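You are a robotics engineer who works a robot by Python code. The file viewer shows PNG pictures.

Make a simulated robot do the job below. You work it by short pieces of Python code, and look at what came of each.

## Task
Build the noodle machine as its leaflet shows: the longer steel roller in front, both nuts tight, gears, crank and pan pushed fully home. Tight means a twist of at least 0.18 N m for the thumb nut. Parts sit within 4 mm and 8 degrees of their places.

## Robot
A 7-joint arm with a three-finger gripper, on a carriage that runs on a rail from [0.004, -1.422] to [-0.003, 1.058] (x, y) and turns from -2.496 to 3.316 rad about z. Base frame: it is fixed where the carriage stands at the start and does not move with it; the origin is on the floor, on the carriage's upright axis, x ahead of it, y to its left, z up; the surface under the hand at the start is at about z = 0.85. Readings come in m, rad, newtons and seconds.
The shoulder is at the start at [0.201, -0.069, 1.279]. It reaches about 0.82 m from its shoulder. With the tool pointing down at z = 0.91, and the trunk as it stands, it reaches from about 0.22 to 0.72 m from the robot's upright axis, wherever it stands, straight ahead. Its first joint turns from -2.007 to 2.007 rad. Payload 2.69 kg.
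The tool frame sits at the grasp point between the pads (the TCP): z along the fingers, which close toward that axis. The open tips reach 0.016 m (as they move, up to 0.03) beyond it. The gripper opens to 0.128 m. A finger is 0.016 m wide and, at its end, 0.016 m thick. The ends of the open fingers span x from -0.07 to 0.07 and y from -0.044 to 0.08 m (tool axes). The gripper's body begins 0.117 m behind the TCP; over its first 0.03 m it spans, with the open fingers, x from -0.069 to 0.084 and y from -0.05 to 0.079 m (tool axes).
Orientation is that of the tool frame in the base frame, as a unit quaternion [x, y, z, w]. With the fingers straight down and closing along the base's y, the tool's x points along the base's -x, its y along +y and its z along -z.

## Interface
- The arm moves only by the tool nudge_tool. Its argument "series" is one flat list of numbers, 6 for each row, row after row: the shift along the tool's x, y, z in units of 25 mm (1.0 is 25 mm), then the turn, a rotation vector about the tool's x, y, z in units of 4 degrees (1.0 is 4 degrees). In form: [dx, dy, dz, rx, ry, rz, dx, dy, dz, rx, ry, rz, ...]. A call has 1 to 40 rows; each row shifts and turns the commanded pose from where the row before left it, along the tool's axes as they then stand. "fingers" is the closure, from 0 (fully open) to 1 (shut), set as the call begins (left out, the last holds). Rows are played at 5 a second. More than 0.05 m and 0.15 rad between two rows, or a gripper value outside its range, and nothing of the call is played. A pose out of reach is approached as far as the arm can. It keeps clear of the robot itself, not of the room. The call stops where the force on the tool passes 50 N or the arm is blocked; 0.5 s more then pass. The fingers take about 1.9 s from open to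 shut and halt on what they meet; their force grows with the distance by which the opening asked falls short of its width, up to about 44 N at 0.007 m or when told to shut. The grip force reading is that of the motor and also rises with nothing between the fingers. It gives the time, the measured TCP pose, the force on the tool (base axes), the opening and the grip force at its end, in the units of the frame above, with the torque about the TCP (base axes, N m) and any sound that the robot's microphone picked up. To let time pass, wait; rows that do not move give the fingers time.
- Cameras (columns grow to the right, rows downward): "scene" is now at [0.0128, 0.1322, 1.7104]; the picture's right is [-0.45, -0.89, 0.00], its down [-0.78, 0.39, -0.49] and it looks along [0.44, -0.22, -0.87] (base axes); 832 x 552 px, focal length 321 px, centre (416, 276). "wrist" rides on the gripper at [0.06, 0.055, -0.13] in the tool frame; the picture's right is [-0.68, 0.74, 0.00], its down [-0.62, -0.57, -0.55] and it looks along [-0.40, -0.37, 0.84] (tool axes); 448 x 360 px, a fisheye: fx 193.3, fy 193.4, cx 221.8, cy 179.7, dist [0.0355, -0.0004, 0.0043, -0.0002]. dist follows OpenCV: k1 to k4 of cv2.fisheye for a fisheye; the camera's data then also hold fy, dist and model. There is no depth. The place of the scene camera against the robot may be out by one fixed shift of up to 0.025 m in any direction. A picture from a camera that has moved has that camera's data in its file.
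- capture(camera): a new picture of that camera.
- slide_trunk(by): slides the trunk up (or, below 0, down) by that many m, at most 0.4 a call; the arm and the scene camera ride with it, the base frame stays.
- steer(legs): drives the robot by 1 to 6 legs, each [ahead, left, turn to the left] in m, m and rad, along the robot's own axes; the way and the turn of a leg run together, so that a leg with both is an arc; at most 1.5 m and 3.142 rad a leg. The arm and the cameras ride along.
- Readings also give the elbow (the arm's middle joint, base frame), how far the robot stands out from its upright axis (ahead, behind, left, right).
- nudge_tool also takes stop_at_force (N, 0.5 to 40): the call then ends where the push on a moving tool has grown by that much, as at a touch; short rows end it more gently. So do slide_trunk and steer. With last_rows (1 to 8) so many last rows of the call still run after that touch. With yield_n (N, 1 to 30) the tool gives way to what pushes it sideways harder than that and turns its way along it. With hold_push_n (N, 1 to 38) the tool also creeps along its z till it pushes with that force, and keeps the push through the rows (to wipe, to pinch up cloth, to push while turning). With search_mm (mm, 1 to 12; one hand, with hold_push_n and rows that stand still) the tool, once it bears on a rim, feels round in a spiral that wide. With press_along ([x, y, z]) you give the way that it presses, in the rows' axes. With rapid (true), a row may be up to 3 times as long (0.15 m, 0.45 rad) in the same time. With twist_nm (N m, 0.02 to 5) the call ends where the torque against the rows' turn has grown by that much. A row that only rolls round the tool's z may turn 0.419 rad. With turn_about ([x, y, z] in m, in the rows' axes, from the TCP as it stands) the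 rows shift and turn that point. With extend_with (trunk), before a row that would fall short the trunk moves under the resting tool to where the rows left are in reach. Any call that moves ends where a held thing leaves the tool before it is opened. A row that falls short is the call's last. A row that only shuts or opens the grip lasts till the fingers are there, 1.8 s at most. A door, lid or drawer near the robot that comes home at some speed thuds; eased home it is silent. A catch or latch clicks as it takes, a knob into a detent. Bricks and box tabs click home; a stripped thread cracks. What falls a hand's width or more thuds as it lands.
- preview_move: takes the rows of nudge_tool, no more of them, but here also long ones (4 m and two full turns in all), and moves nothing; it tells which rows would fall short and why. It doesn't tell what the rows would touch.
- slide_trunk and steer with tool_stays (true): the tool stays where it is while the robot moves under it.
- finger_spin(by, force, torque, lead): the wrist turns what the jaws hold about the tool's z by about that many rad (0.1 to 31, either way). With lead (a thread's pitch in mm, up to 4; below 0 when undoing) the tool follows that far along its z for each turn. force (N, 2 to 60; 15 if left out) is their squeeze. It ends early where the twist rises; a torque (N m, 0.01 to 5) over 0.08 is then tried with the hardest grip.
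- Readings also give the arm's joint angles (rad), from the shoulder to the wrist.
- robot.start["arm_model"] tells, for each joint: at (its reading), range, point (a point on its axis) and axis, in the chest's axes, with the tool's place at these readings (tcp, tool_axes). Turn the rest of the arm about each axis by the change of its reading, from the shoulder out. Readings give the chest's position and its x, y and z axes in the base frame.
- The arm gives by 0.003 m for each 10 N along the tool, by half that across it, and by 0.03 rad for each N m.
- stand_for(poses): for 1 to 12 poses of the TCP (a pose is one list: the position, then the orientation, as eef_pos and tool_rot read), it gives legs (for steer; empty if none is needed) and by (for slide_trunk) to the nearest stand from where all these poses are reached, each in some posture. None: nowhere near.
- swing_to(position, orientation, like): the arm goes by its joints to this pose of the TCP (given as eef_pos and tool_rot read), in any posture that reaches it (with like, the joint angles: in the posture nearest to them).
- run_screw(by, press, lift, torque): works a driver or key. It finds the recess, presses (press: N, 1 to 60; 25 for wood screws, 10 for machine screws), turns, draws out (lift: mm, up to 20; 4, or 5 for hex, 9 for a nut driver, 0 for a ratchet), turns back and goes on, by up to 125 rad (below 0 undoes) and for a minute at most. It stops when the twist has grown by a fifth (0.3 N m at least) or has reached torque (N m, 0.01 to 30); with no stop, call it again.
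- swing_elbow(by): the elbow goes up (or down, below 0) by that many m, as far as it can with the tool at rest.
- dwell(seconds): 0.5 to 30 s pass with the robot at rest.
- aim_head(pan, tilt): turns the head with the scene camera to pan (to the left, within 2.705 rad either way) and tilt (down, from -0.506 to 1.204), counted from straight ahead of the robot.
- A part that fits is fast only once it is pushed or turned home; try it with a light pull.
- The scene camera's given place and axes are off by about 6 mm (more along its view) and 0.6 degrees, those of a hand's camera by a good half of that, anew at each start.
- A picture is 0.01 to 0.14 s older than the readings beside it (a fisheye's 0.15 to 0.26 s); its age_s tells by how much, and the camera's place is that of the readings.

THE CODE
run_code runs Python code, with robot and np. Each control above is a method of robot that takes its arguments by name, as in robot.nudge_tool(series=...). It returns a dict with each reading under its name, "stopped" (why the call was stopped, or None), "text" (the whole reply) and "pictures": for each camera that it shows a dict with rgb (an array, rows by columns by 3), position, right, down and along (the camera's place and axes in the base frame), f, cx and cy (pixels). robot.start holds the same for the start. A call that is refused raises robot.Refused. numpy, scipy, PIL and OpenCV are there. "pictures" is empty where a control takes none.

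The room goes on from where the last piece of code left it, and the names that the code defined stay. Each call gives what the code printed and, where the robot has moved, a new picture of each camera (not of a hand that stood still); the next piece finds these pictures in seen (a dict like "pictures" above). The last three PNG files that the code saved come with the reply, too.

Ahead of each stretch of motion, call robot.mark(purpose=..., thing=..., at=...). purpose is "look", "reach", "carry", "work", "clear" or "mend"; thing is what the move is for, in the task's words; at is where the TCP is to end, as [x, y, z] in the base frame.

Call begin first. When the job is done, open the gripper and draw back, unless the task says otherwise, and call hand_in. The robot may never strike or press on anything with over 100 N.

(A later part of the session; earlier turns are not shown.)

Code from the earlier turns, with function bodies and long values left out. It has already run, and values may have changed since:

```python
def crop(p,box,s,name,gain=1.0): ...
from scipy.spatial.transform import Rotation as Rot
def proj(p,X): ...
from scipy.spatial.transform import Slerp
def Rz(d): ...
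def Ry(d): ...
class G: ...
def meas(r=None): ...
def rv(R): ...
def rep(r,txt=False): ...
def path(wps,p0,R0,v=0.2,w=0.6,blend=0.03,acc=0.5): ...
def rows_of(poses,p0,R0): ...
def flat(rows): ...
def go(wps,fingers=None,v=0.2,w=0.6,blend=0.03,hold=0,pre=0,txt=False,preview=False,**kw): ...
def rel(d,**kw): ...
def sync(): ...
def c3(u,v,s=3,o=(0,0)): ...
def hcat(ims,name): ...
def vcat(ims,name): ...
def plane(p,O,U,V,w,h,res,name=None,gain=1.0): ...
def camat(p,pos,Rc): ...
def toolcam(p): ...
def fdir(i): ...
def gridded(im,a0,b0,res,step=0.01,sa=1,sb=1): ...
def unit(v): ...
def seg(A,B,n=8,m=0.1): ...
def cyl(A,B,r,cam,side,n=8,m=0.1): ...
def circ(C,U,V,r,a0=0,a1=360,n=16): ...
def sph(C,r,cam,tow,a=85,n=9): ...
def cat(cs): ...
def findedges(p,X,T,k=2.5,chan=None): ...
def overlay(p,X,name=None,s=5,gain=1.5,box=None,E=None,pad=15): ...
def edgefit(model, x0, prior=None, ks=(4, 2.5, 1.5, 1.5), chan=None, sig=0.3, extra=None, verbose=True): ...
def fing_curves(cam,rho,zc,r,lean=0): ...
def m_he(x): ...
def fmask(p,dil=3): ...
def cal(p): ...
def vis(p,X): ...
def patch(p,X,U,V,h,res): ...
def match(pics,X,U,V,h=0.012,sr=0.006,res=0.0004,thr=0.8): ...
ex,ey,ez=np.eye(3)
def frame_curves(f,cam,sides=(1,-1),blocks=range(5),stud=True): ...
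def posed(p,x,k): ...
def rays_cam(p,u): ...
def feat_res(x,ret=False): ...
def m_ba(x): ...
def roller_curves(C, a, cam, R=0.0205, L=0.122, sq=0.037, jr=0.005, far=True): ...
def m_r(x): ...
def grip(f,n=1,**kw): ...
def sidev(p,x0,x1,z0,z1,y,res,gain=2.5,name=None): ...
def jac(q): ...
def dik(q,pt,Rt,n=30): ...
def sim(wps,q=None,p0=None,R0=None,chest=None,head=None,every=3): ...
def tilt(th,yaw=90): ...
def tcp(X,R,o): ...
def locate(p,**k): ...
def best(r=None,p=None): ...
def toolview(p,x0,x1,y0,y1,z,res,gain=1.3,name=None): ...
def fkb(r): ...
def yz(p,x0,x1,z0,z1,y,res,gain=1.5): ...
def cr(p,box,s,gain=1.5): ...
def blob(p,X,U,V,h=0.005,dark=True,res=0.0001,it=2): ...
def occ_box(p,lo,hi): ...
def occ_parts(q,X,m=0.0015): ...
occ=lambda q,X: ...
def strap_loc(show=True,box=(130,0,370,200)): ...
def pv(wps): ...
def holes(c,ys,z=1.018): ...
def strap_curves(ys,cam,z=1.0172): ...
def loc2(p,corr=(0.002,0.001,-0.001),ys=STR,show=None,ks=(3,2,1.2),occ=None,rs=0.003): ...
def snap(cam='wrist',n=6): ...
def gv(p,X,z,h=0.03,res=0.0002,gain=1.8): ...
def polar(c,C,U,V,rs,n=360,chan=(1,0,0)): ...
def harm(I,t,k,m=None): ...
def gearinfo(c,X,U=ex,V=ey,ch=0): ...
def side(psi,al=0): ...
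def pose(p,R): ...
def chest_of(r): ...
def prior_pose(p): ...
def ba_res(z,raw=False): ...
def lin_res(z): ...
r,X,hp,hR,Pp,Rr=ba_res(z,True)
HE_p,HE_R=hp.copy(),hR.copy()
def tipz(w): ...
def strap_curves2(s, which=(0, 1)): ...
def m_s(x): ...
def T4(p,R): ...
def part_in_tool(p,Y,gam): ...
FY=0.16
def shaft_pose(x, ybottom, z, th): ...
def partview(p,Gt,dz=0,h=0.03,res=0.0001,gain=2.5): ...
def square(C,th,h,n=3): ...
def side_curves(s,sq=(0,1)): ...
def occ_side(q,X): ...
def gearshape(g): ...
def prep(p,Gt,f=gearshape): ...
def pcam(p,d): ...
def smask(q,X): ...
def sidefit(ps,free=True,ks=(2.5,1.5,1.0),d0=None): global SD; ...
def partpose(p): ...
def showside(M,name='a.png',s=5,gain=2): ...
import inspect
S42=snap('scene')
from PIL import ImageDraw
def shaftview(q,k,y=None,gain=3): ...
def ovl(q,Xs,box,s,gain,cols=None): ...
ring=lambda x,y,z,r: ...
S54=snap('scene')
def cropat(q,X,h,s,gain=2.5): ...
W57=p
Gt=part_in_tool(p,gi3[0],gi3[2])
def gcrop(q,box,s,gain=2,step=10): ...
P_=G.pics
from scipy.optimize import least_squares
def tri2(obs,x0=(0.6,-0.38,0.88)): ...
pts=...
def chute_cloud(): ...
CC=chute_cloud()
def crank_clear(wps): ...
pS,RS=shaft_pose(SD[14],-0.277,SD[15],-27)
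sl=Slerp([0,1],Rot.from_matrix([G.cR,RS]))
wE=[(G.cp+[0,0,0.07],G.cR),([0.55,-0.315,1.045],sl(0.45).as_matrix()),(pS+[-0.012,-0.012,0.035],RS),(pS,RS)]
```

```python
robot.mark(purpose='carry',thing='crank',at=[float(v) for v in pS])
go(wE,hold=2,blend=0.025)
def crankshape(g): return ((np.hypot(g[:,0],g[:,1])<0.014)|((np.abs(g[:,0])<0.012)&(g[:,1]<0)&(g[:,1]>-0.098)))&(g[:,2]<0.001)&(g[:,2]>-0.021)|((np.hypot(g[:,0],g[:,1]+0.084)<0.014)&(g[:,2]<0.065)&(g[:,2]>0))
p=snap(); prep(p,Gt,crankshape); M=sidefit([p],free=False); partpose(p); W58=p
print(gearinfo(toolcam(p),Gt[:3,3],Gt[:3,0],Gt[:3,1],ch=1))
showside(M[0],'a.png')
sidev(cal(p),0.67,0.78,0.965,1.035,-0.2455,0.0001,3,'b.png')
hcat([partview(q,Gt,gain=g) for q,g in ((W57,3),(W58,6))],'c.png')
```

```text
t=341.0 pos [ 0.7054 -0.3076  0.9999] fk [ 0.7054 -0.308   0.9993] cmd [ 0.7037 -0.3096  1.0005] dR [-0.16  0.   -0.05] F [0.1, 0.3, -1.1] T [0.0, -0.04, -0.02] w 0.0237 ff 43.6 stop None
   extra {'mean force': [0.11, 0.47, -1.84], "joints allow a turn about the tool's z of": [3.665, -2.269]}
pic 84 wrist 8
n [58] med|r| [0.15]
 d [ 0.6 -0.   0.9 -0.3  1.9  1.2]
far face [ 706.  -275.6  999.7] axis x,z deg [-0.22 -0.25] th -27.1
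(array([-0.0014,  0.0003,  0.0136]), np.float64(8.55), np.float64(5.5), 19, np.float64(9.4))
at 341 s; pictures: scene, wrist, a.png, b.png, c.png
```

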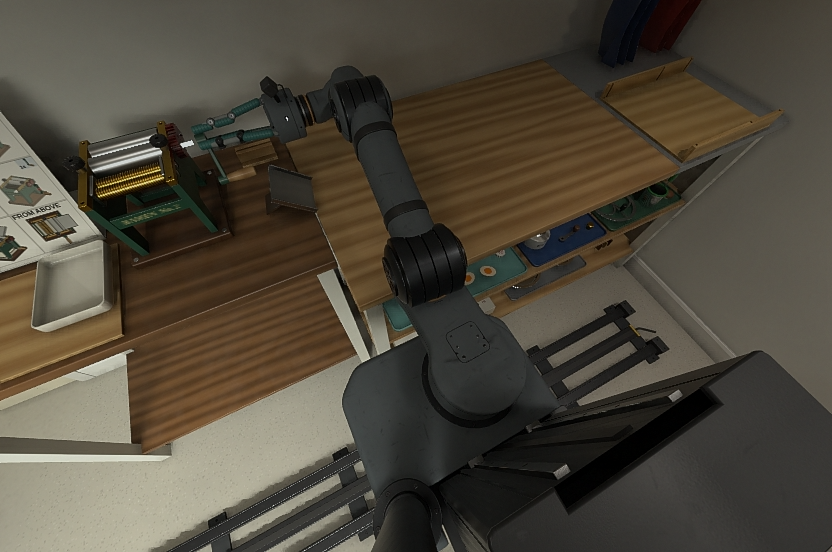

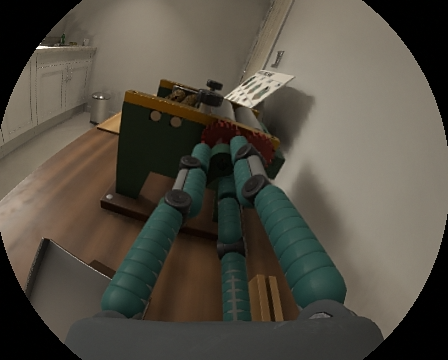

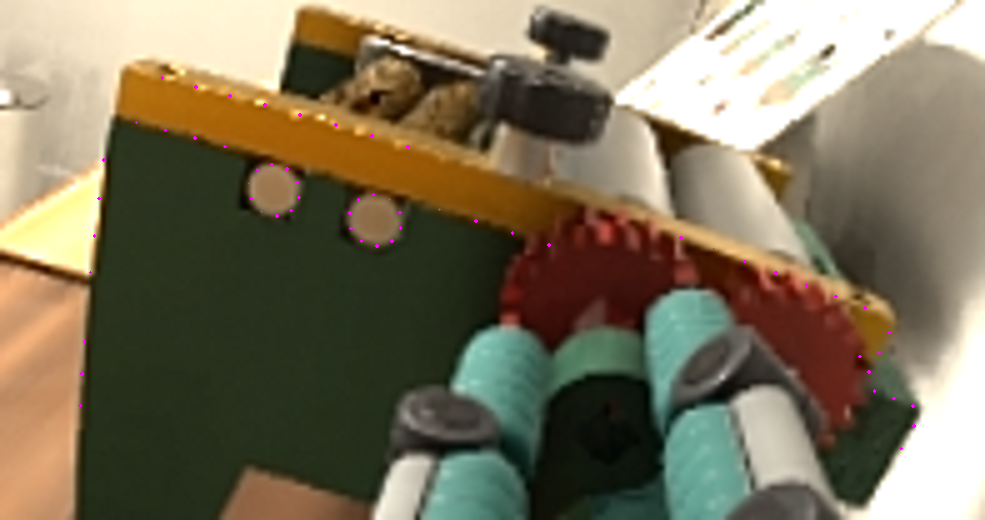

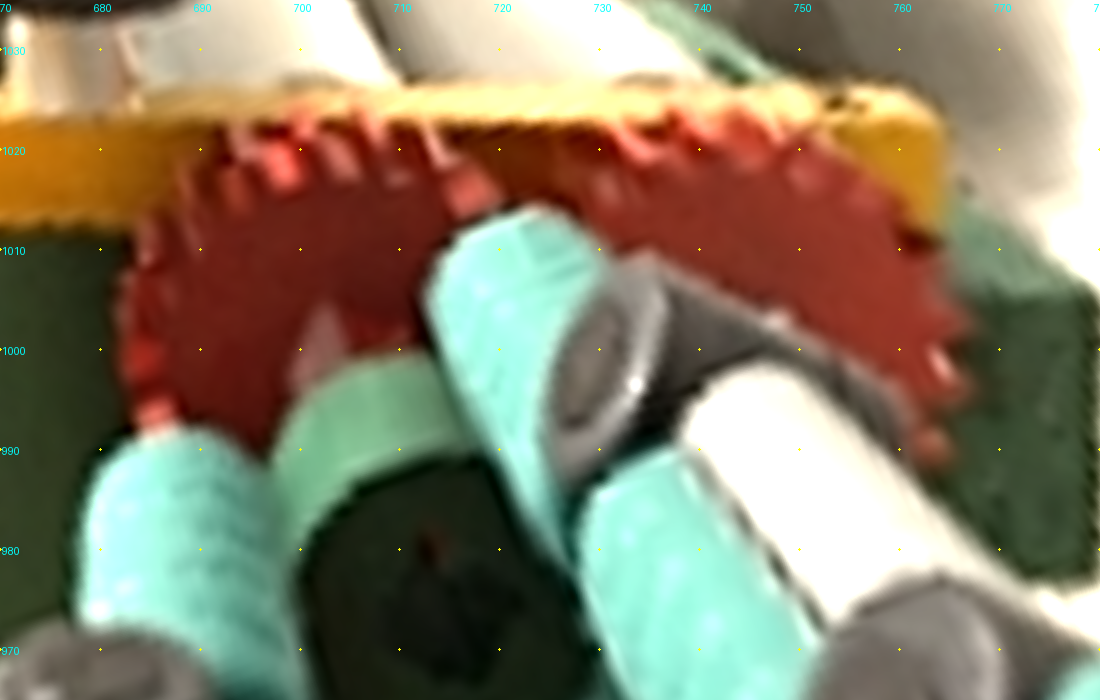

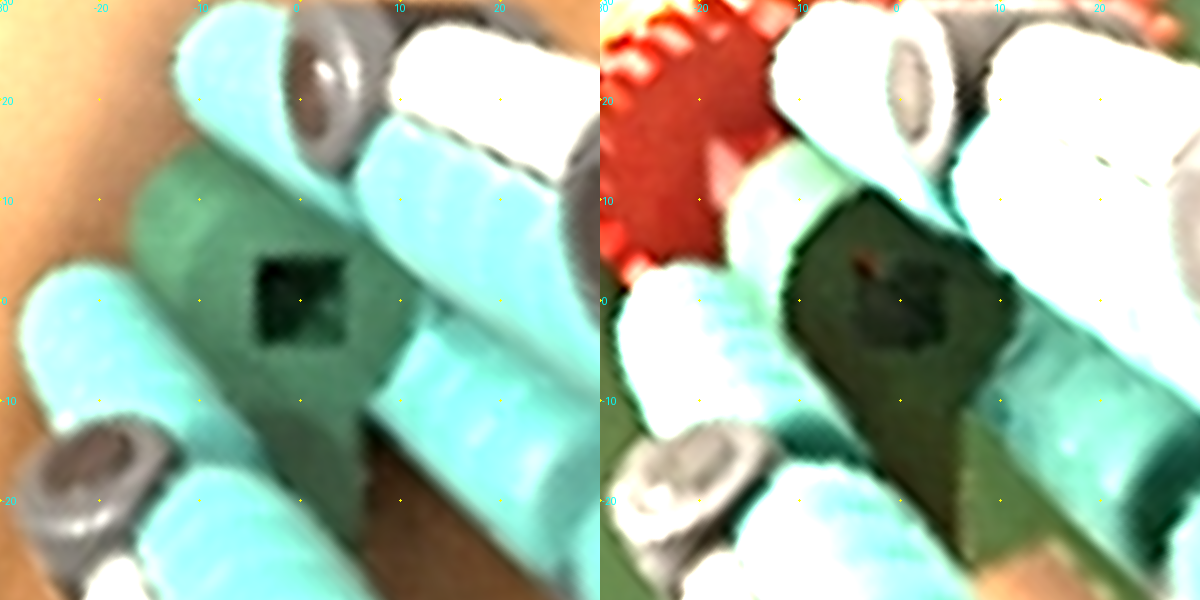

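```python
G.cp,G.cR=W58['tp'].copy(),W58['tR'].copy()
p1,R1=shaft_pose(SD[14]-0.0002,-0.2735,SD[15],-27); p2,R2=shaft_pose(SD[14]-0.0002,-0.271,SD[15],-27)
go([(p1,R1),(p2,R2)],v=0.03,blend=0.002,hold=2)
p=snap(); prep(p,Gt,crankshape); M=sidefit([p],free=False); far,ax,th=partpose(p); W59=p
```

```text
t=341.9 pos [ 0.7034 -0.3036  0.9993] fk [ 0.7024 -0.303   0.9995] cmd [ 0.7035 -0.3036  1.0005] dR [-0.22 -0.1   0.05] F [-0.2, 0.3, -2.1] T [0.0, -0.02, -0.04] w 0.0237 ff 43.7 stop None
   extra {'mean force': [-0.05, -0.08, -1.77], "joints allow a turn about the tool's z of": [3.84, -2.793]}
pic 85 wrist 6
n [59] med|r| [0.16]
 d [ 0.1 -0.6  0.5 -0.6  2.8  1.1]
far face [ 702.7 -271.2  999.3] axis x,z deg [-0.27 -0.26] th -27.1
at 342 s; pictures: scene, wrist
```

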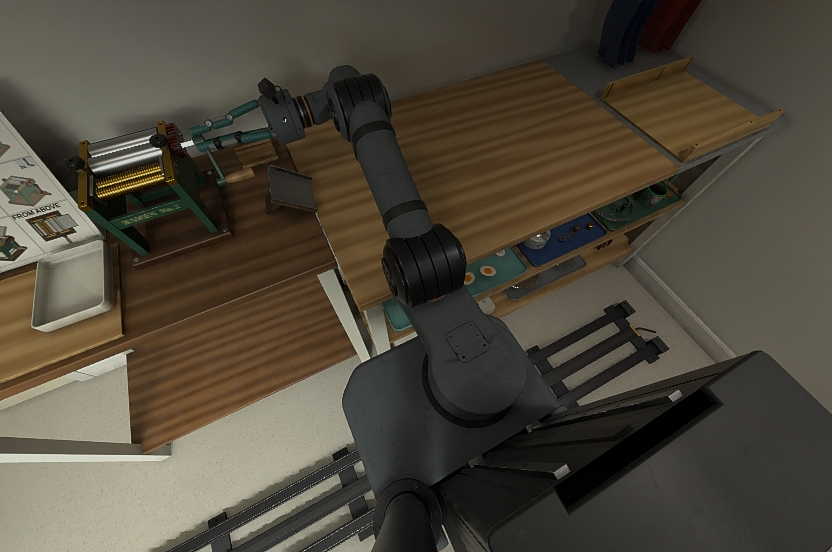

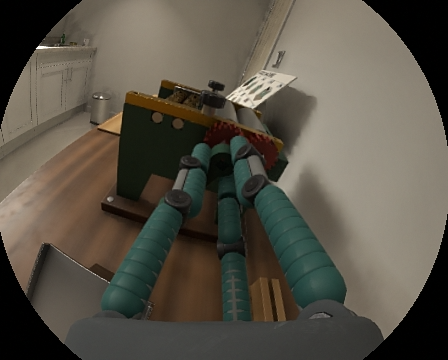

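```python
c0=G.cp.copy(); pe=c0+[0.0010,0.029,0.0003]
robot.mark(purpose='work',thing='crank',at=[float(v) for v in pe])
r=go([(c0+[0.0012,0.0015,0.0007],None),(pe,None)],v=0.02,blend=0.001,stop_at_force=8)
p=snap(); prep(p,Gt,crankshape); M=sidefit([p],free=False); partpose(p); W60=p
hcat([partview(q,Gt,gain=4) for q in (W59,W60)],'a.png')
```

```text
t=344.0 pos [ 0.7037 -0.2773  0.9996] fk [ 0.7034 -0.2761  0.9999] cmd [ 0.7045 -0.2746  1.0008] dR [-0.1   0.06 -0.14] F [-0.1, -4.3, -1.3] T [-0.04, -0.06, 0.0] w 0.0237 ff 43.9 stop None
   extra {"joints allow a turn about the tool's z of": [3.665, -2.269]}
pic 86 wrist 7
n [57] med|r| [0.19]
 d [-0.5 -0.1  0.2 -0.2  0.5  2.1]
far face [ 703.4 -244.1  999.7] axis x,z deg [-0.12 -0.03] th -27.1
at 344 s; pictures: scene, wrist, a.png
```

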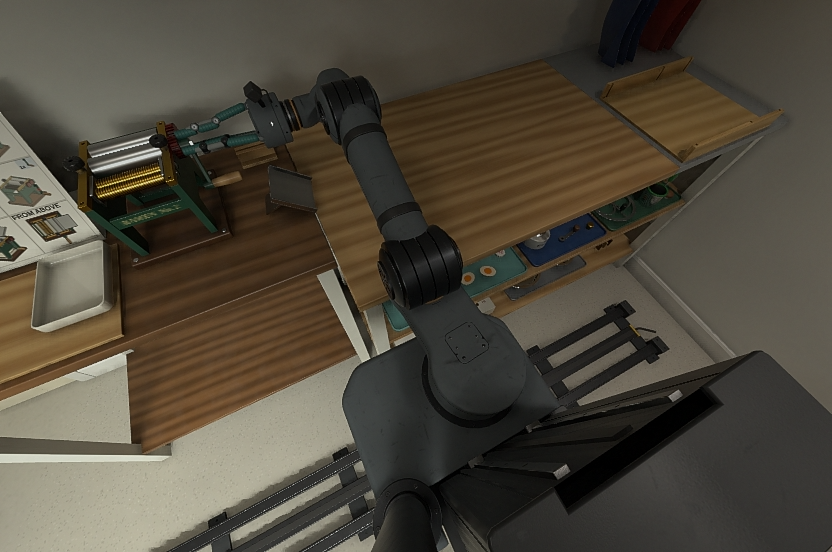

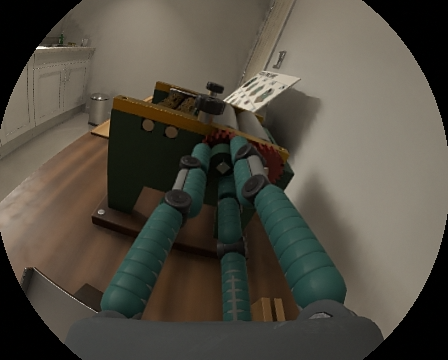

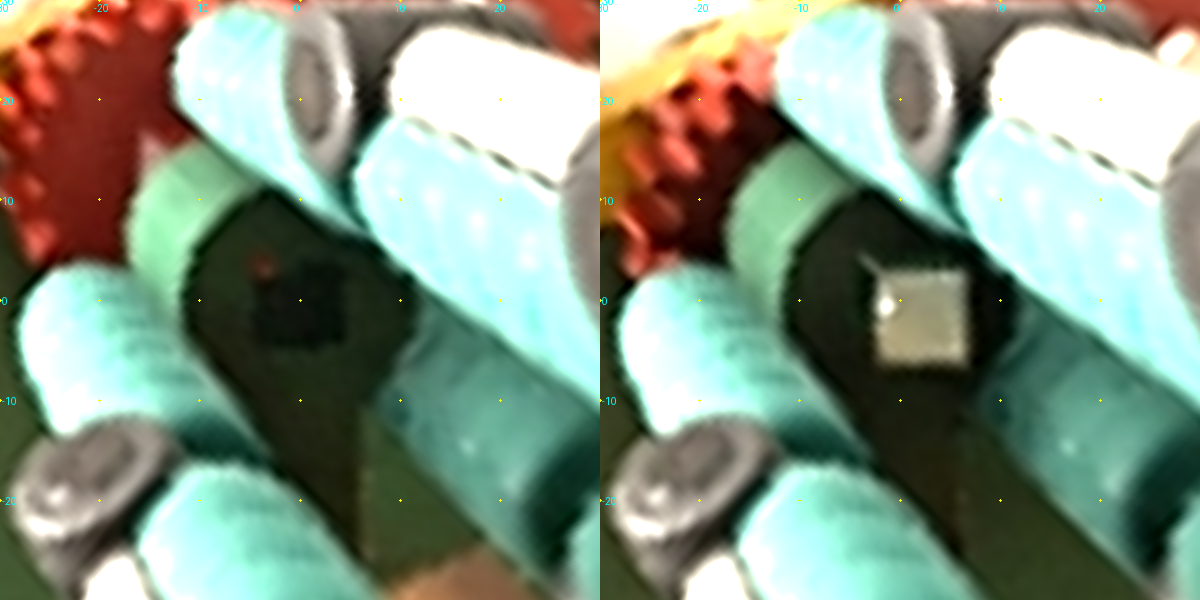

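```python
pa_,Ra_=shaft_pose(SD[14],-0.244,SD[15],-27); pb_,Rb_=shaft_pose(SD[14],-0.244,SD[15],0)
c0=G.cp+(pb_-pa_); Rn=Rb_@Ra_.T@G.cR
r=go([(c0+[0,-0.001,0],Rn)],w=0.4,twist_nm=0.35)
assert not r['stopped']
r=go([(c0+[0,0.008,0],None)],v=0.025,stop_at_force=20,hold=1); print(best()[0])
r=go([(c0+[0,-0.003,0],None)],v=0.04,hold=2); print(best()[0])
p=snap(); prep(p,Gt,crankshape); M=sidefit([p],free=False); partpose(p); W61=p
hcat([partview(q,Gt,gain=4) for q in (W60,W61)],'a.png')
sidev(cal(p),0.67,0.78,0.965,1.035,-0.2455,0.0001,3,'b.png')
S61=snap('scene'); crop(S61,(100,100,280,210),6,'c.png',1.6)
```

```text
t=345.9 pos [ 0.7036 -0.2773  0.9997] fk [ 0.7027 -0.2762  0.9997] cmd [ 0.7045 -0.2756  1.0005] dR [ 0.11  0.15 -0.36] F [2.7, -1.7, -0.1] T [-0.1, 0.04, 0.02] w 0.0237 ff 43.9 stop None
   extra {"joints allow a turn about the tool's z of": [4.189, -1.745]}
t=346.8 pos [ 0.7039 -0.2773  0.9998] fk [ 0.7037 -0.2754  0.9997] cmd [ 0.7045 -0.2666  1.0005] dR [ 0.03  0.39 -0.28] F [-2.6, -13.8, -3.4] T [-0.09, 0.04, 0.19] w 0.0237 ff 44.3 stop None
   extra {"joints allow a turn about the tool's z of": [4.189, -1.745]}
[ 0.7037 -0.276   0.9997]
t=347.7 pos [ 0.7036 -0.2773  0.9997] fk [ 0.7026 -0.2767  0.9998] cmd [ 0.7045 -0.2776  1.0005] dR [ 0.11  0.15 -0.2 ] F [2.8, 0.4, -2.8] T [-0.03, 0.03, -0.05] w 0.0237 ff 43.9 stop None
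   extra {'mean force': [2.64, 0.05, -2.7], "joints allow a turn about the tool's z of": [4.189, -1.745]}
[ 0.7029 -0.2769  0.9998]
pic 87 wrist 6
n [54] med|r| [0.16]
 d [ 0.3 -0.7  0.8  1.5  1.7  2.7]
far face [ 703.6 -244.9 1000.2] axis x,z deg [-0.09  0.21] th -0.3
pic 88 scene 8
at 348 s; pictures: scene, wrist, a.png, b.png, c.png
```

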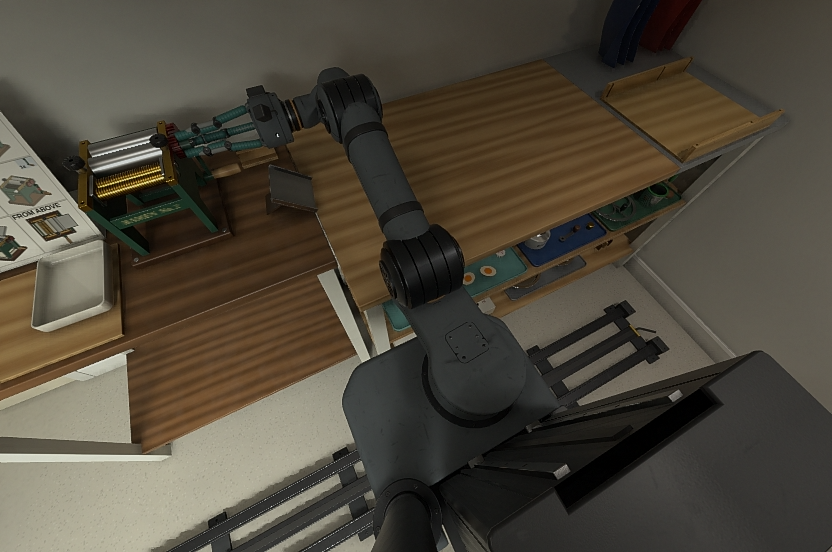

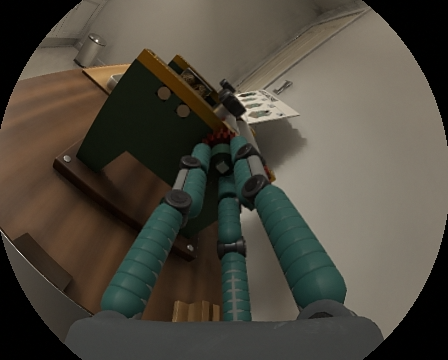

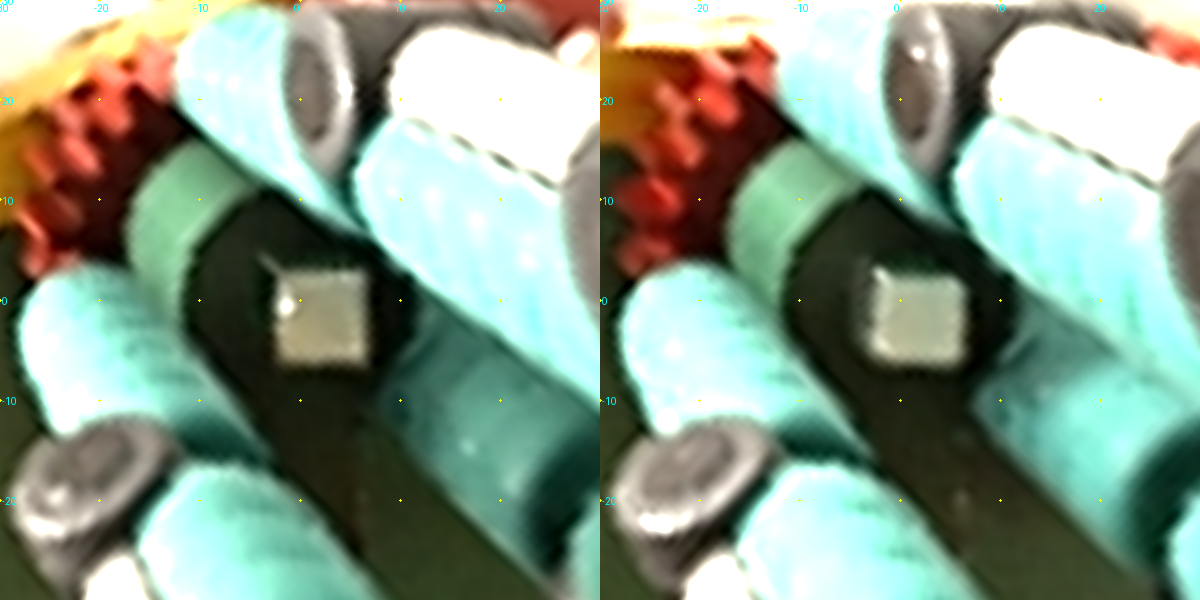

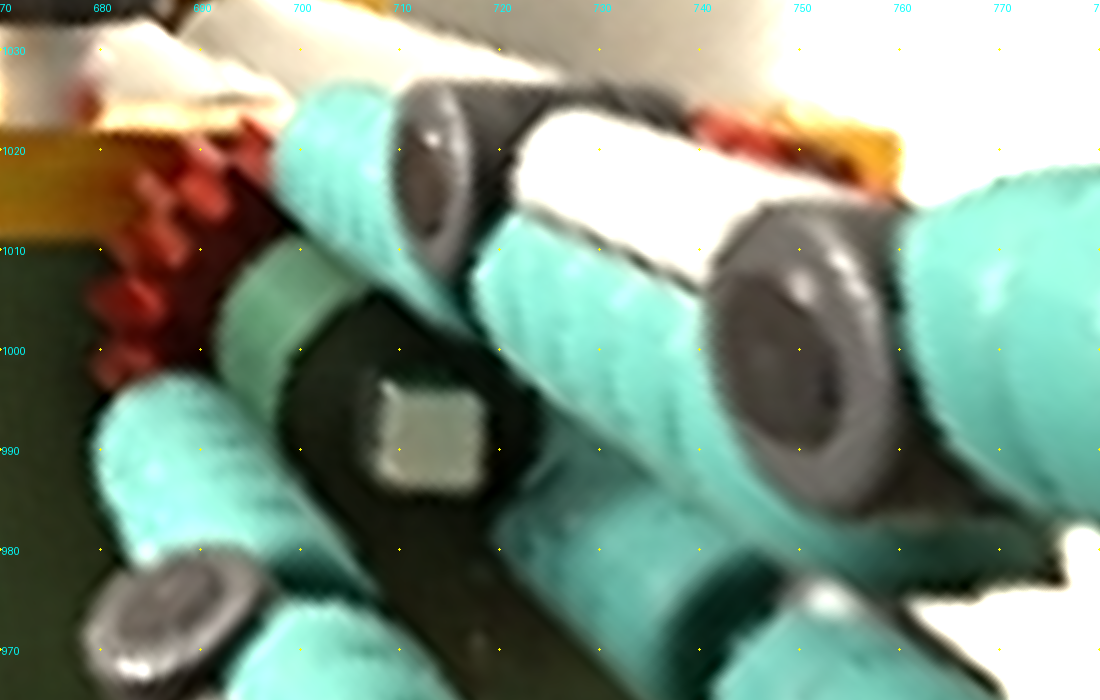

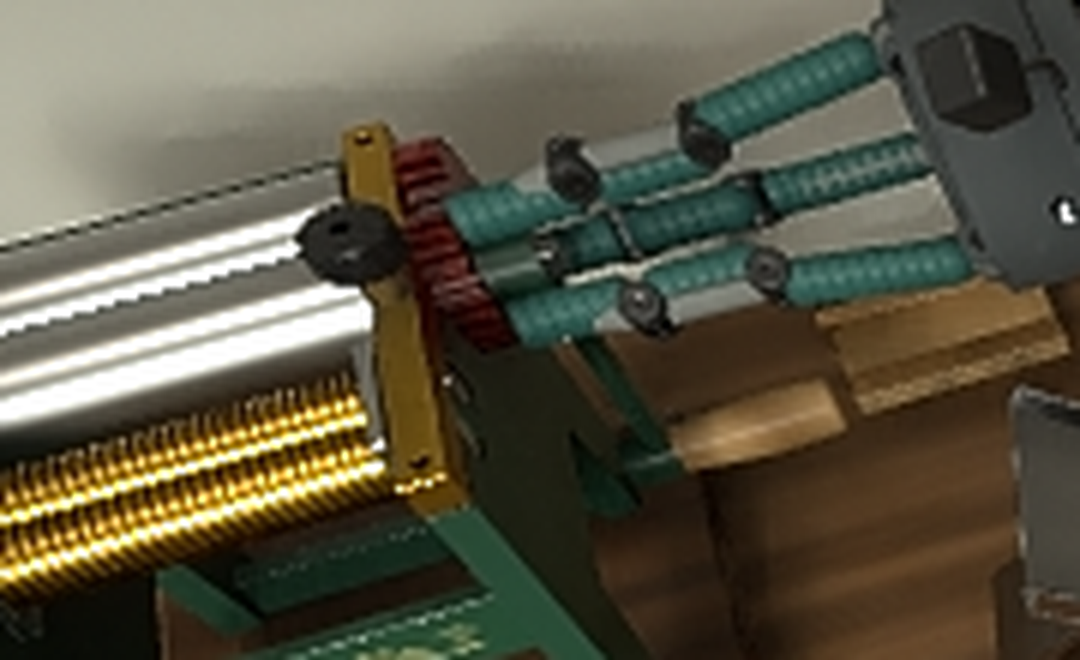

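```python
print(robot.start['arm_model'])
# chute frame: origin tongue bottom centre, Z up along the tongue, X rearward
def chute_pts(s):
    Lt,al,a,b,Wp,hl,Wt,tt,tp_,tl=s   # tongue length to plate top, slope, overhang, long part, plate width, lip height above plate top, tongue width, thicknesses
    d=np.array([np.cos(al),0,np.sin(al)]); n=np.array([-np.sin(al),0,np.cos(al)]); J=np.array([0,0,Lt])
    Pp=lambda u,y,h: J+d*u+ey*y+n*h
    return Pp,d,n
s0=np.array([0.07,0.33,0.03,0.072,0.110,0.010,0.060,0.003,0.003,0.003])
def named(s):
    Pp,d,n=chute_pts(s); Lt,al,a,b,Wp,hl,Wt,tt,tp_,tl=s; yl=Wp/2-tl/2
    return {'lip top near hi':Pp(-a,-yl,hl),'lip top far hi':Pp(-a,yl,hl),'plate near hi':Pp(-a,-yl,-tp_/2),'plate far hi':Pp(-a,yl,-tp_/2),'lip top far lo':Pp(b,yl,hl),'tongue near':np.array([-tt/2,-Wt/2,0]),'tongue far':np.array([-tt/2,Wt/2,0])}
R0=Rz(-100)@Ry(54); 
def Tch(x): return T4(x[:3],Rot.from_rotvec(x[3:6]).as_matrix()@R0)
tf=lambda T,X: np.asarray(X)@T[:3,:3].T+T[:3,3]
lines=[(60,(80,124.5),-1),(61,(25,150.7),-1),(81,(194,241),-1),(56,(270.5,24),-1),(60,(69,155),1),(61,(26.5,186.7),1),(81,(209,261),1),(56,(233.7,18.5),1)]
def res(x):
    s=s0.copy(); s[:7]=x[6:13]; T=Tch(x); N=named(s); r=[]
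    for k,o in pts.items():
        for i,uv in o: r+=list(proj(cal(P_[i]),tf(T,N[k]))-uv)
    for j,(i,uv,sg) in enumerate(lines): r+=list(proj(cal(P_[i]),tf(T,[-s[7]/2,sg*s[6]/2,x[13+j]]))-uv)
    return np.array(r)
so=least_squares(res,[0.629,-0.341,0.85,0,0,0]+list(s0[:7])+[0.05]*8); print(so.x.round(4),np.degrees(so.x[7]),np.abs(so.fun).mean())
CS=s0.copy(); CS[:7]=so.x[6:13]; TC=Tch(so.x); print(TC)
```

```text
{'at': [0.45239, 0.06283, 0.037, 1.79943, -0.45728, 1.55439, -0.97232], 'range': [[-1.95477, 1.95477], [-2.35619, 2.35619], [-0.31416, 2.70526], [0.03491, 2.56563], [-2.86234, 2.86234], [-2.86234, 2.86234], [-3.00197, 3.00197]], 'point': [[0.06, 0.0, -0.1], [0.2012, -0.0686, -0.02], [0.2012, -0.0686, 0.0], [0.241, -0.0911, 0.2857], [0.3116, -0.1312, 0.3], [0.4447, -0.2065, 0.2584], [0.4447, -0.2065, 0.1884]], 'axis': [[0.0, 0.0, -1.0], [0.0, 0.0, -1.0], [0.4927, 0.8702, 0.0], [0.4927, 0.8702, 0.0], [0.8397, -0.4755, -0.2625], [0.7155, 0.4877, -0.5001], [0.0, 0.0001, -1.0]], 'slides': [False, False, False, False, False, False, False], 'tcp': [0.4447, -0.2065, -0.0216], 'tool_axes': [[-1.0, 0.0001, 0.0], [0.0001, 1.0, 0.0], [0.0, 0.0001, -1.0]]}
[ 0.6284 -0.3417  0.8511  0.1238 -0.0273 -0.0069  0.0743  0.4409  0.042   0.0597  0.1108  0.0092  0.0601  0.0473  0.0621  0.0547  0.0448  0.05
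  0.0601  0.0504  0.0417] 25.26226125522824 0.3584205405409845
[[-0.0826  0.9835 -0.1608  0.6284]
 [-0.4737 -0.1807 -0.8619 -0.3417]
 [-0.8768  0.005   0.4808  0.8511]
 [ 0.      0.      0.      1.    ]]
at 348 s; pictures: none, as the robot has not moved
```

```python
def chute_boxes(s,T):
    Pp,d,n=chute_pts(s); Lt,al,a,b,Wp,hl,Wt,tt,tp_,tl=s; A=np.array([d,ey,n]).T
    B=[(Pp((b-a)/2,0,-tp_/2),A,[(a+b)/2,Wp/2,tp_/2]),(np.array([0,0,(Lt-0.002)/2]),np.eye(3),[tt/2,Wt/2,(Lt-0.002)/2])]
    for sg in (-1,1): B.append((Pp((b-a)/2,sg*(Wp-tl)/2,(hl-tp_)/2),A,[(a+b)/2,tl/2,(hl+tp_)/2]))
    return [(tf(T,c),T[:3,:3]@R,np.array(h)) for c,R,h in B]
def box_edges(B,n=8,m=0.08):
    X=[];Tn=[];N1=[];N2=[]
    for c,R,h in B:
        for k in range(3):
            i,j=[a for a in range(3) if a!=k]; nn=n if h[k]>0.015 else (2 if h[k]>0.004 else 0)
            for si in (-1,1):
                for sj in (-1,1):
                    for t in (np.linspace(-1+2*m,1-2*m,nn) if nn>2 else [-0.3,0.3][:nn]):
                        X.append(c+R[:,i]*h[i]*si+R[:,j]*h[j]*sj+R[:,k]*h[k]*t); Tn.append(R[:,k]); N1.append(R[:,i]*si); N2.append(R[:,j]*sj)
    return [np.array(a) for a in (X,Tn,N1,N2)]
def ray_boxes(o,X,B,sh=0.0002,t0=0,t1=1):
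    hid=np.zeros(len(X),bool)
    for c,R,h in B:
        a=(X-c)@R; d=(o-X)@R; d=np.where(np.abs(d)<1e-9,1e-9,d); ta=(-(h-sh)-a)/d; tb=((h-sh)-a)/d
        hid|=np.maximum(np.minimum(ta,tb).max(1),t0)<np.minimum(np.maximum(ta,tb).min(1),t1)
    return hid
def silh(q,B,occ=(),n=8):
    X,Tn,N1,N2=box_edges(B,n); v=q['position']-X
    m=(((v*N1).sum(1)>0)!=((v*N2).sum(1)>0))&~ray_boxes(q['position'],X,list(B)+list(occ))&~ray_boxes(q['position'],X,B,t0=-0.01,t1=0)
    if 'mask' in q: m&=vis(q,X)
    return q,X,Tn,m
ids=[56,60,61,76,77,81,82,84,85]
for i in ids:
    q=P_[i]; cal(q)
    if 'tp0' not in q: q['tp0'],q['tR0']=q['tp'].copy(),q['tR'].copy()
def pcam2(p,d):
    R=Rot.from_rotvec(d[3:6]).as_matrix()@p['tR']; q=camat(p,p['tp']+d[:3]+R@HE_p,R@HE_R); q['src']=p; return q
def dT(T,x): return T4(T[:3,3]+x[:3],Rot.from_rotvec(x[3:6]).as_matrix()@T[:3,:3])
TC0=TC.copy()
def m(x): 
    B=chute_boxes(x[6:16],dT(TC0,x)); return [silh(pcam2(P_[i],x[16+6*k:22+6*k]),B) for k,i in enumerate(ids)]
x,sd=edgefit(m,[0]*6+list(CS)+[0]*6*len(ids),[.002]*3+[.02]*3+[.003,.03,.003,.003,.002,.002,.002,.001,.001,.001]+([.0007]*3+[.002]*3)*len(ids),ks=(2,1.2,1.0))
print((x[:16]*1000).round(1),(sd[:16]*1000).round(1)); CS=x[6:16].copy(); TC=dT(TC0,x); print(TC)
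M=m(x); hcat([showside(M[k],None,4) for k in (1,3,5)],'a.png'); hcat([showside(M[k],None,4) for k in (0,2,7)],'b.png')
Pp,d_,n_=chute_pts(CS)
print('low pts',[tf(TC,X).round(4) for X in ([CS[7]/2,-.03,0],[CS[7]/2,.03,0],Pp(CS[3],-.055,-CS[8]),Pp(CS[3],.055,-CS[8]))])
```

```text
n [30, 74, 58, 16, 13, 54, 42, 16, 14] med|r| [0.16, 0.18, 0.16, 0.27, 0.12, 0.14, 0.14, 0.13, 0.06]
[  0.1   1.2   1.    4.1  -1.5   4.   73.4 455.   40.3  62.1 109.7   9.7  60.    0.1   2.7   1. ] [0.3 0.3 0.5 5.3 2.1 1.7 0.3 5.5 0.4 0.5 0.3 0.2 0.3 0.4 0.2 0.2]
[[-0.0794  0.9842 -0.1581  0.6285]
 [-0.4704 -0.1768 -0.8646 -0.3405]
 [-0.8789  0.0057  0.477   0.8521]
 [ 0.      0.      0.      1.    ]]
Traceback (most recent call last):
  File "code116", line 39, in <module>
    M=m(x); hcat([showside(M[k],None,4) for k in (1,3,5)],'a.png'); hcat([showside(M[k],None,4) for k in (0,2,7)],'b.png')
                  ~~~~~~~~^^^^^^^^^^^^^
  File "code82", line 52, in showside
    q,X,T,mk=M; return overlay(q,X[mk(q,X)],name,s,gain)
                                   ~~^^^^^
TypeError: 'numpy.ndarray' object is not callable
at 348 s; pictures: none, as the robot has not moved
```

```python
def showm(Mk,s=4,gain=2,name=None): return overlay(Mk[0],Mk[1][Mk[3]],name,s,gain,pad=8)
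hcat([showm(M[k],5) for k in (1,2,5)],'a.png'); hcat([showm(M[k],5) for k in (0,3)],'b.png')
Pp,d_,n_=chute_pts(CS)
print('low pts',[tf(TC,X).round(4) for X in ([CS[7]/2,-.03,0],[CS[7]/2,.03,0],Pp(CS[3],-.055,-CS[8]),Pp(CS[3],.055,-CS[8]))])
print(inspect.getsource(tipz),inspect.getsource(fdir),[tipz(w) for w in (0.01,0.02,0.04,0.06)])
```

```text
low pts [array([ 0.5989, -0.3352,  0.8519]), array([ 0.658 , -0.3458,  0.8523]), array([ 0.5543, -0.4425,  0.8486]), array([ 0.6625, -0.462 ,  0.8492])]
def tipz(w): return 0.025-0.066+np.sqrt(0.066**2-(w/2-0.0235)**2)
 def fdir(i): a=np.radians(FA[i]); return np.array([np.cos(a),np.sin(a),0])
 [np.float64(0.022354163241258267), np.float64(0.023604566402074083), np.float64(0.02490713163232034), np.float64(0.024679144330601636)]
at 348 s; pictures: a.png, b.png
```

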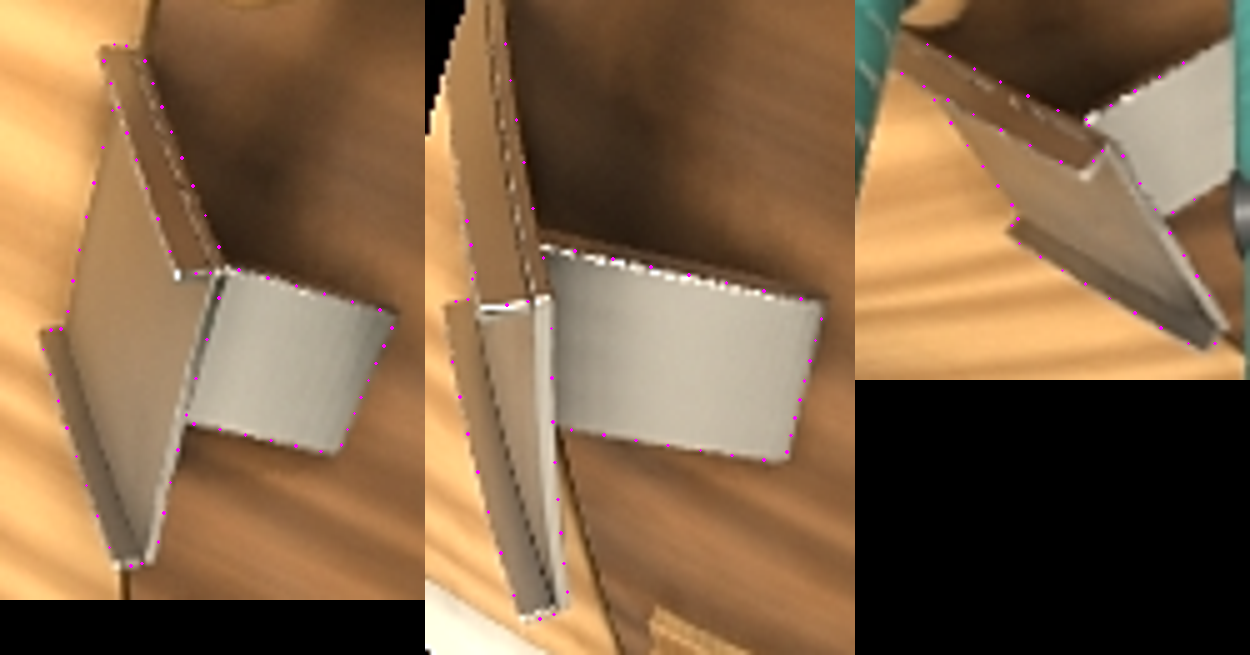

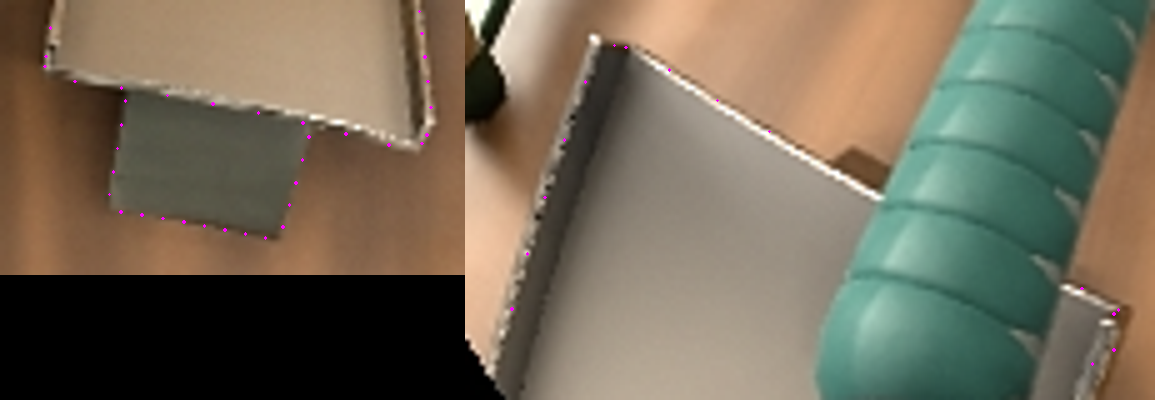

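```python
TC=TC@T4([0.0015,0,0],np.eye(3)); CS=np.array([CS[0]+0.0007,CS[1],CS[2]+0.0017,CS[3]-0.0017,0.110,0.0097,0.060,0.003,0.003,0.0028])
AM=robot.start['arm_model']
def frames(q):
    T=np.eye(4); out=[]
    for k in range(7):
        a=np.array(AM['axis'][k]); a/=np.linalg.norm(a); p0=np.array(AM['point'][k]); R=Rot.from_rotvec(a*(q[k]-AM['at'][k])).as_matrix()
        T=T@T4(p0-R@p0,R); out.append((tf(T,p0),T[:3,:3]@a,T))
    return out
def armov(S,box,s):
    F=frames(S['r']['joint angles']); C=np.array(S['r']['chest axes']).T; Xs=[]
    for k in (3,4,5,6): Xs.append([C@(F[k][0]+F[k][1]*t)+G.chest for t in np.arange(-0.1,0.1001 if k<6 else 0.2101,0.02 if k<6 else 0.03)])
    return ovl(S,Xs,box,s,2.2)
hcat([armov(S61,(160,40,420,200),3),armov(S42,(160,40,420,200),3)],'a.png')
print(S61['position'])
hcat([cr(P_[i],(200,100,700,450),1.4,1.8) for i in (1,46)],'b.png')
```

```text
[ 0.0144 -0.4246  1.4416]
at 348 s; pictures: a.png, b.png
```

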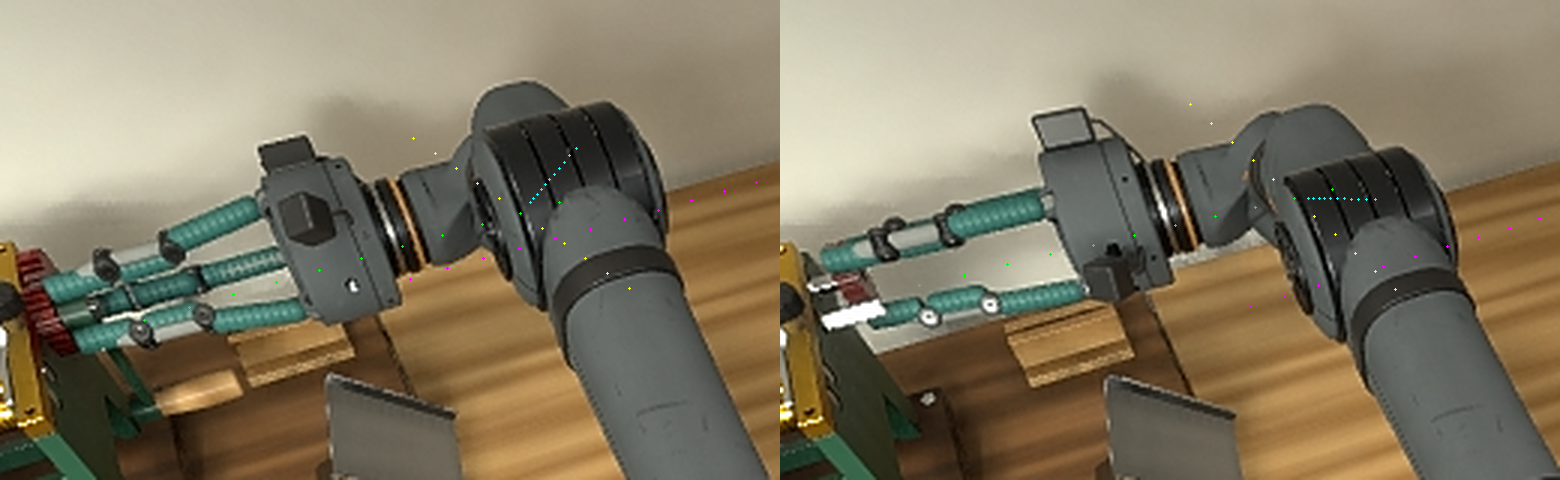

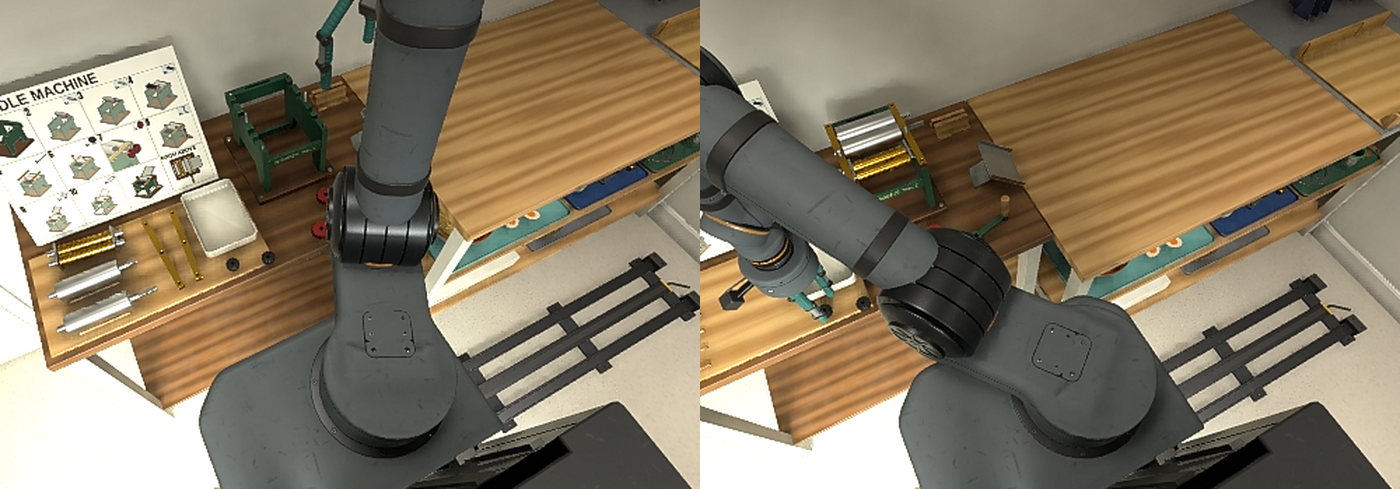

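```python
def chute_grasp(u0,beta,lipz=0.007,gam=0):
    # tool pose in the chute frame; finger at tool angle 210 deg lies under the plate
    Pp,d,n=chute_pts(CS); b=np.radians(beta); z=ey*np.cos(b)+d*np.sin(b)
    f=-n; g=np.cross(z,f); a=np.radians(210)
    X=f*np.cos(a)-g*np.sin(a); Y=f*np.sin(a)+g*np.cos(a)
    dd=CS[5]+CS[8]; rho=(dd+0.016)/1.5
    P=Pp(u0,-(CS[4]-CS[9])/2,-CS[8]-0.008+rho)
    return T4(P-z*lipz,np.array([X,Y,z]).T)
def hand_spheres(w):
    S=[]; zc=tipz(w); Z=np.array([0,0,1.])
    for i in range(3):
        d=fdir(i)
        for A,B,r in [(d*(w/2+.008)+Z*zc,d*(w/2+.008)+Z*(zc-.068),.008),(d*(w/2+.017)+Z*(zc-.028),d*(w/2+.018)+Z*(zc-.07),.0115),(d*(w/2+.018)+Z*(zc-.07),d*.042+Z*-.115,.0095)]:
            for t in np.linspace(0,1,14): S.append([*(A+(B-A)*t),r])
    for z in (-0.125,-0.145,-0.165):
        for a in np.arange(0,6.28,0.26): S.append([0.05*np.cos(a),0.05*np.sin(a),z,0.008])
    S+=[[0.064,0.059,-0.14,0.026],[0,0.062,-0.135,0.022],[0,0,-0.2,0.036],[0,0,-0.23,0.036]]
    return np.array(S)
def sd_boxes(X,B):
    out=[]
    for c,R,h in B:
        q=np.abs((X-c)@R)-h; out.append(np.linalg.norm(np.maximum(q,0),axis=1)+np.minimum(q.max(1),0))
    return np.array(out)
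def bx(x0,x1,y0,y1,z0,z1): return (np.array([x0+x1,y0+y1,z0+z1])/2,np.eye(3),np.abs([x1-x0,y1-y0,z1-z0])/2)
MB={'wallR':bx(.583,.771,-.2306,-.2166,.866,1.019),'wallL':bx(.583,.771,-.0907,-.0767,.866,1.019),'xbar':bx(.771,.789,-.2306,-.0767,.969,1.0005),'nutR':bx(.66,.694,-.2406,-.2066,1.019,1.046),'nutL':bx(.66,.694,-.1007,-.0667,1.019,1.046),
 'crank':bx(.692,.716,-.268,-.245,.905,1.013),'handle':bx(.692,.716,-.323,-.245,.905,.929),'table':bx(.285,.95,-1.3,.6,.7,.849),'base':bx(.57,.80,-.25,-.057,.849,.868),'holder':bx(.74,.84,-.42,-.31,.849,.885),'rollers':bx(.61,.745,-.2166,-.0907,.98,1.02)}
def sd_cyl(X,x,z,r,y0,y1):
    a=np.hypot(X[:,0]-x,X[:,2]-z)-r; b=np.abs(X[:,1]-(y0+y1)/2)-abs(y1-y0)/2; return np.hypot(np.maximum(a,0),np.maximum(b,0))+np.minimum(np.maximum(a,b),0)
def clear(T,w,extra=None):
    S=hand_spheres(w); X=tf(T,S[:,:3]); D=sd_boxes(X,MB.values())-S[:,3]; o=dict(zip(MB,D.min(1)))
    o['gear']=min((sd_cyl(X,x,1.0,0.022,-.246,-.2306)-S[:,3]).min() for x in (.704,.744))
    if extra is not None: o['chute']=(sd_boxes(X,extra)-S[:,3]).min()
    return o
fm=lambda o,n=3: [(k,round(float(v)*1000,1)) for k,v in sorted(o.items(),key=lambda a:a[1])[:n]]
TM=T4([0.782,-0.1534,0.973],Rz(FY))
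for u0 in (0,0.008,0.015):
    for beta in (15,20,25,30):
        Gc=chute_grasp(u0,beta); print(u0,beta,'pick',fm(clear(TC@Gc,0.04),1),'place',fm(clear(TM@Gc,0.034)))
Gc=chute_grasp(0.008,22); print(TC@Gc,TM@Gc)
print(robot.stand_for(poses=[pose(T[:3,3],T[:3,:3]) for T in (TC@Gc,TM@Gc)])['text'])
```

```text
0 15 pick [('table', 3.3)] place [('wallR', 5.2), ('xbar', 8.6), ('gear', 10.4)]
0 20 pick [('table', 3.8)] place [('wallR', 2.8), ('gear', 6.3), ('xbar', 7.5)]
0 25 pick [('table', 4.3)] place [('wallR', 0.5), ('gear', 2.0), ('xbar', 6.3)]
0 30 pick [('table', 4.7)] place [('gear', -2.2), ('wallR', -2.1), ('xbar', 4.9)]
0.008 15 pick [('table', -1.3)] place [('wallR', 12.6), ('xbar', 12.7), ('gear', 18.1)]
0.008 20 pick [('table', -0.8)] place [('wallR', 9.9), ('xbar', 11.1), ('gear', 13.8)]
0.008 25 pick [('table', -0.4)] place [('wallR', 7.2), ('gear', 9.3), ('xbar', 9.7)]
0.008 30 pick [('table', 0.1)] place [('wallR', 4.3), ('gear', 4.7), ('xbar', 8.3)]
0.015 15 pick [('table', -5.4)] place [('xbar', 17.5), ('wallR', 19.2), ('gear', 24.7)]
0.015 20 pick [('table', -4.9)] place [('xbar', 15.4), ('wallR', 16.3), ('gear', 20.4)]
0.015 25 pick [('table', -4.4)] place [('wallR', 13.3), ('xbar', 13.4), ('gear', 15.8)]
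0.015 30 pick [('table', -4.0)] place [('wallR', 10.1), ('gear', 11.3), ('xbar', 11.4)]
[[ 0.1569 -0.4859  0.8598  0.5559]
 [-0.1546 -0.8719 -0.4646 -0.4036]
 [ 0.9754 -0.0601 -0.2119  0.8893]
 [ 0.      0.      0.      1.    ]] [[-0.7975  0.5024  0.3339  0.7834]
 [ 0.1851 -0.323   0.9281 -0.2135]
 [ 0.5742  0.802   0.1646  1.0568]
 [ 0.      0.      0.      1.    ]]
legs: []
by: 0.0
at 348 s; pictures: scene, wrist
```

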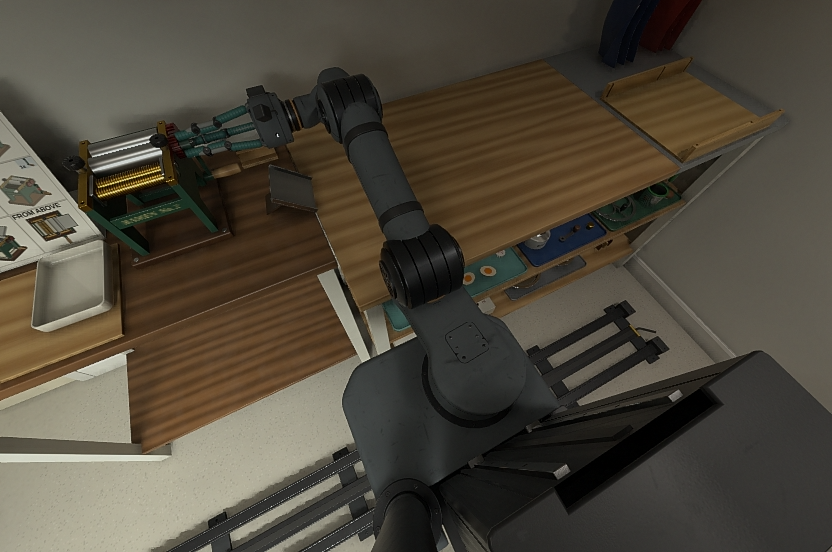

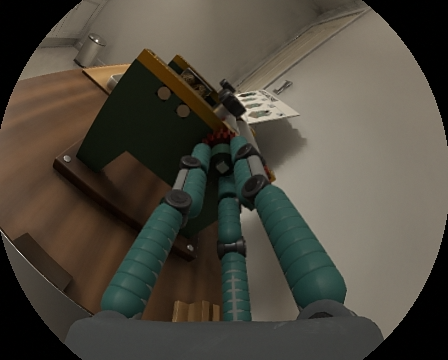

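```python
q=toolcam(W61)
im1=gridded(plane(q,(0.009,0.055,0.04),(0,0,-1),(0,-1,0),0.16,0.06,0.00012,None,2.0),-0.04,0.055,0.00012,0.01,1,-1)
im2=gridded(plane(q,(0.0,0.055,0.04),(0,0,-1),(0,-1,0),0.16,0.06,0.00012,None,2.0),-0.04,0.055,0.00012,0.01,1,-1)
vcat([im1,im2],'a.png')
T=T4(W61['tp'],W61['tR']); S=hand_spheres(0.0237)
tt=np.linspace(0,6.28,40)
ovl(S61,[tf(T,S[:126,:3]),tf(T,np.stack([0.058*np.cos(tt),0.058*np.sin(tt),-0.12+0*tt],1)),tf(T,np.stack([0.058*np.cos(tt),0.058*np.sin(tt),-0.17+0*tt],1))],(160,70,320,170),8,2.2).save('b.png')
```

```text
at 348 s; pictures: a.png, b.png
```

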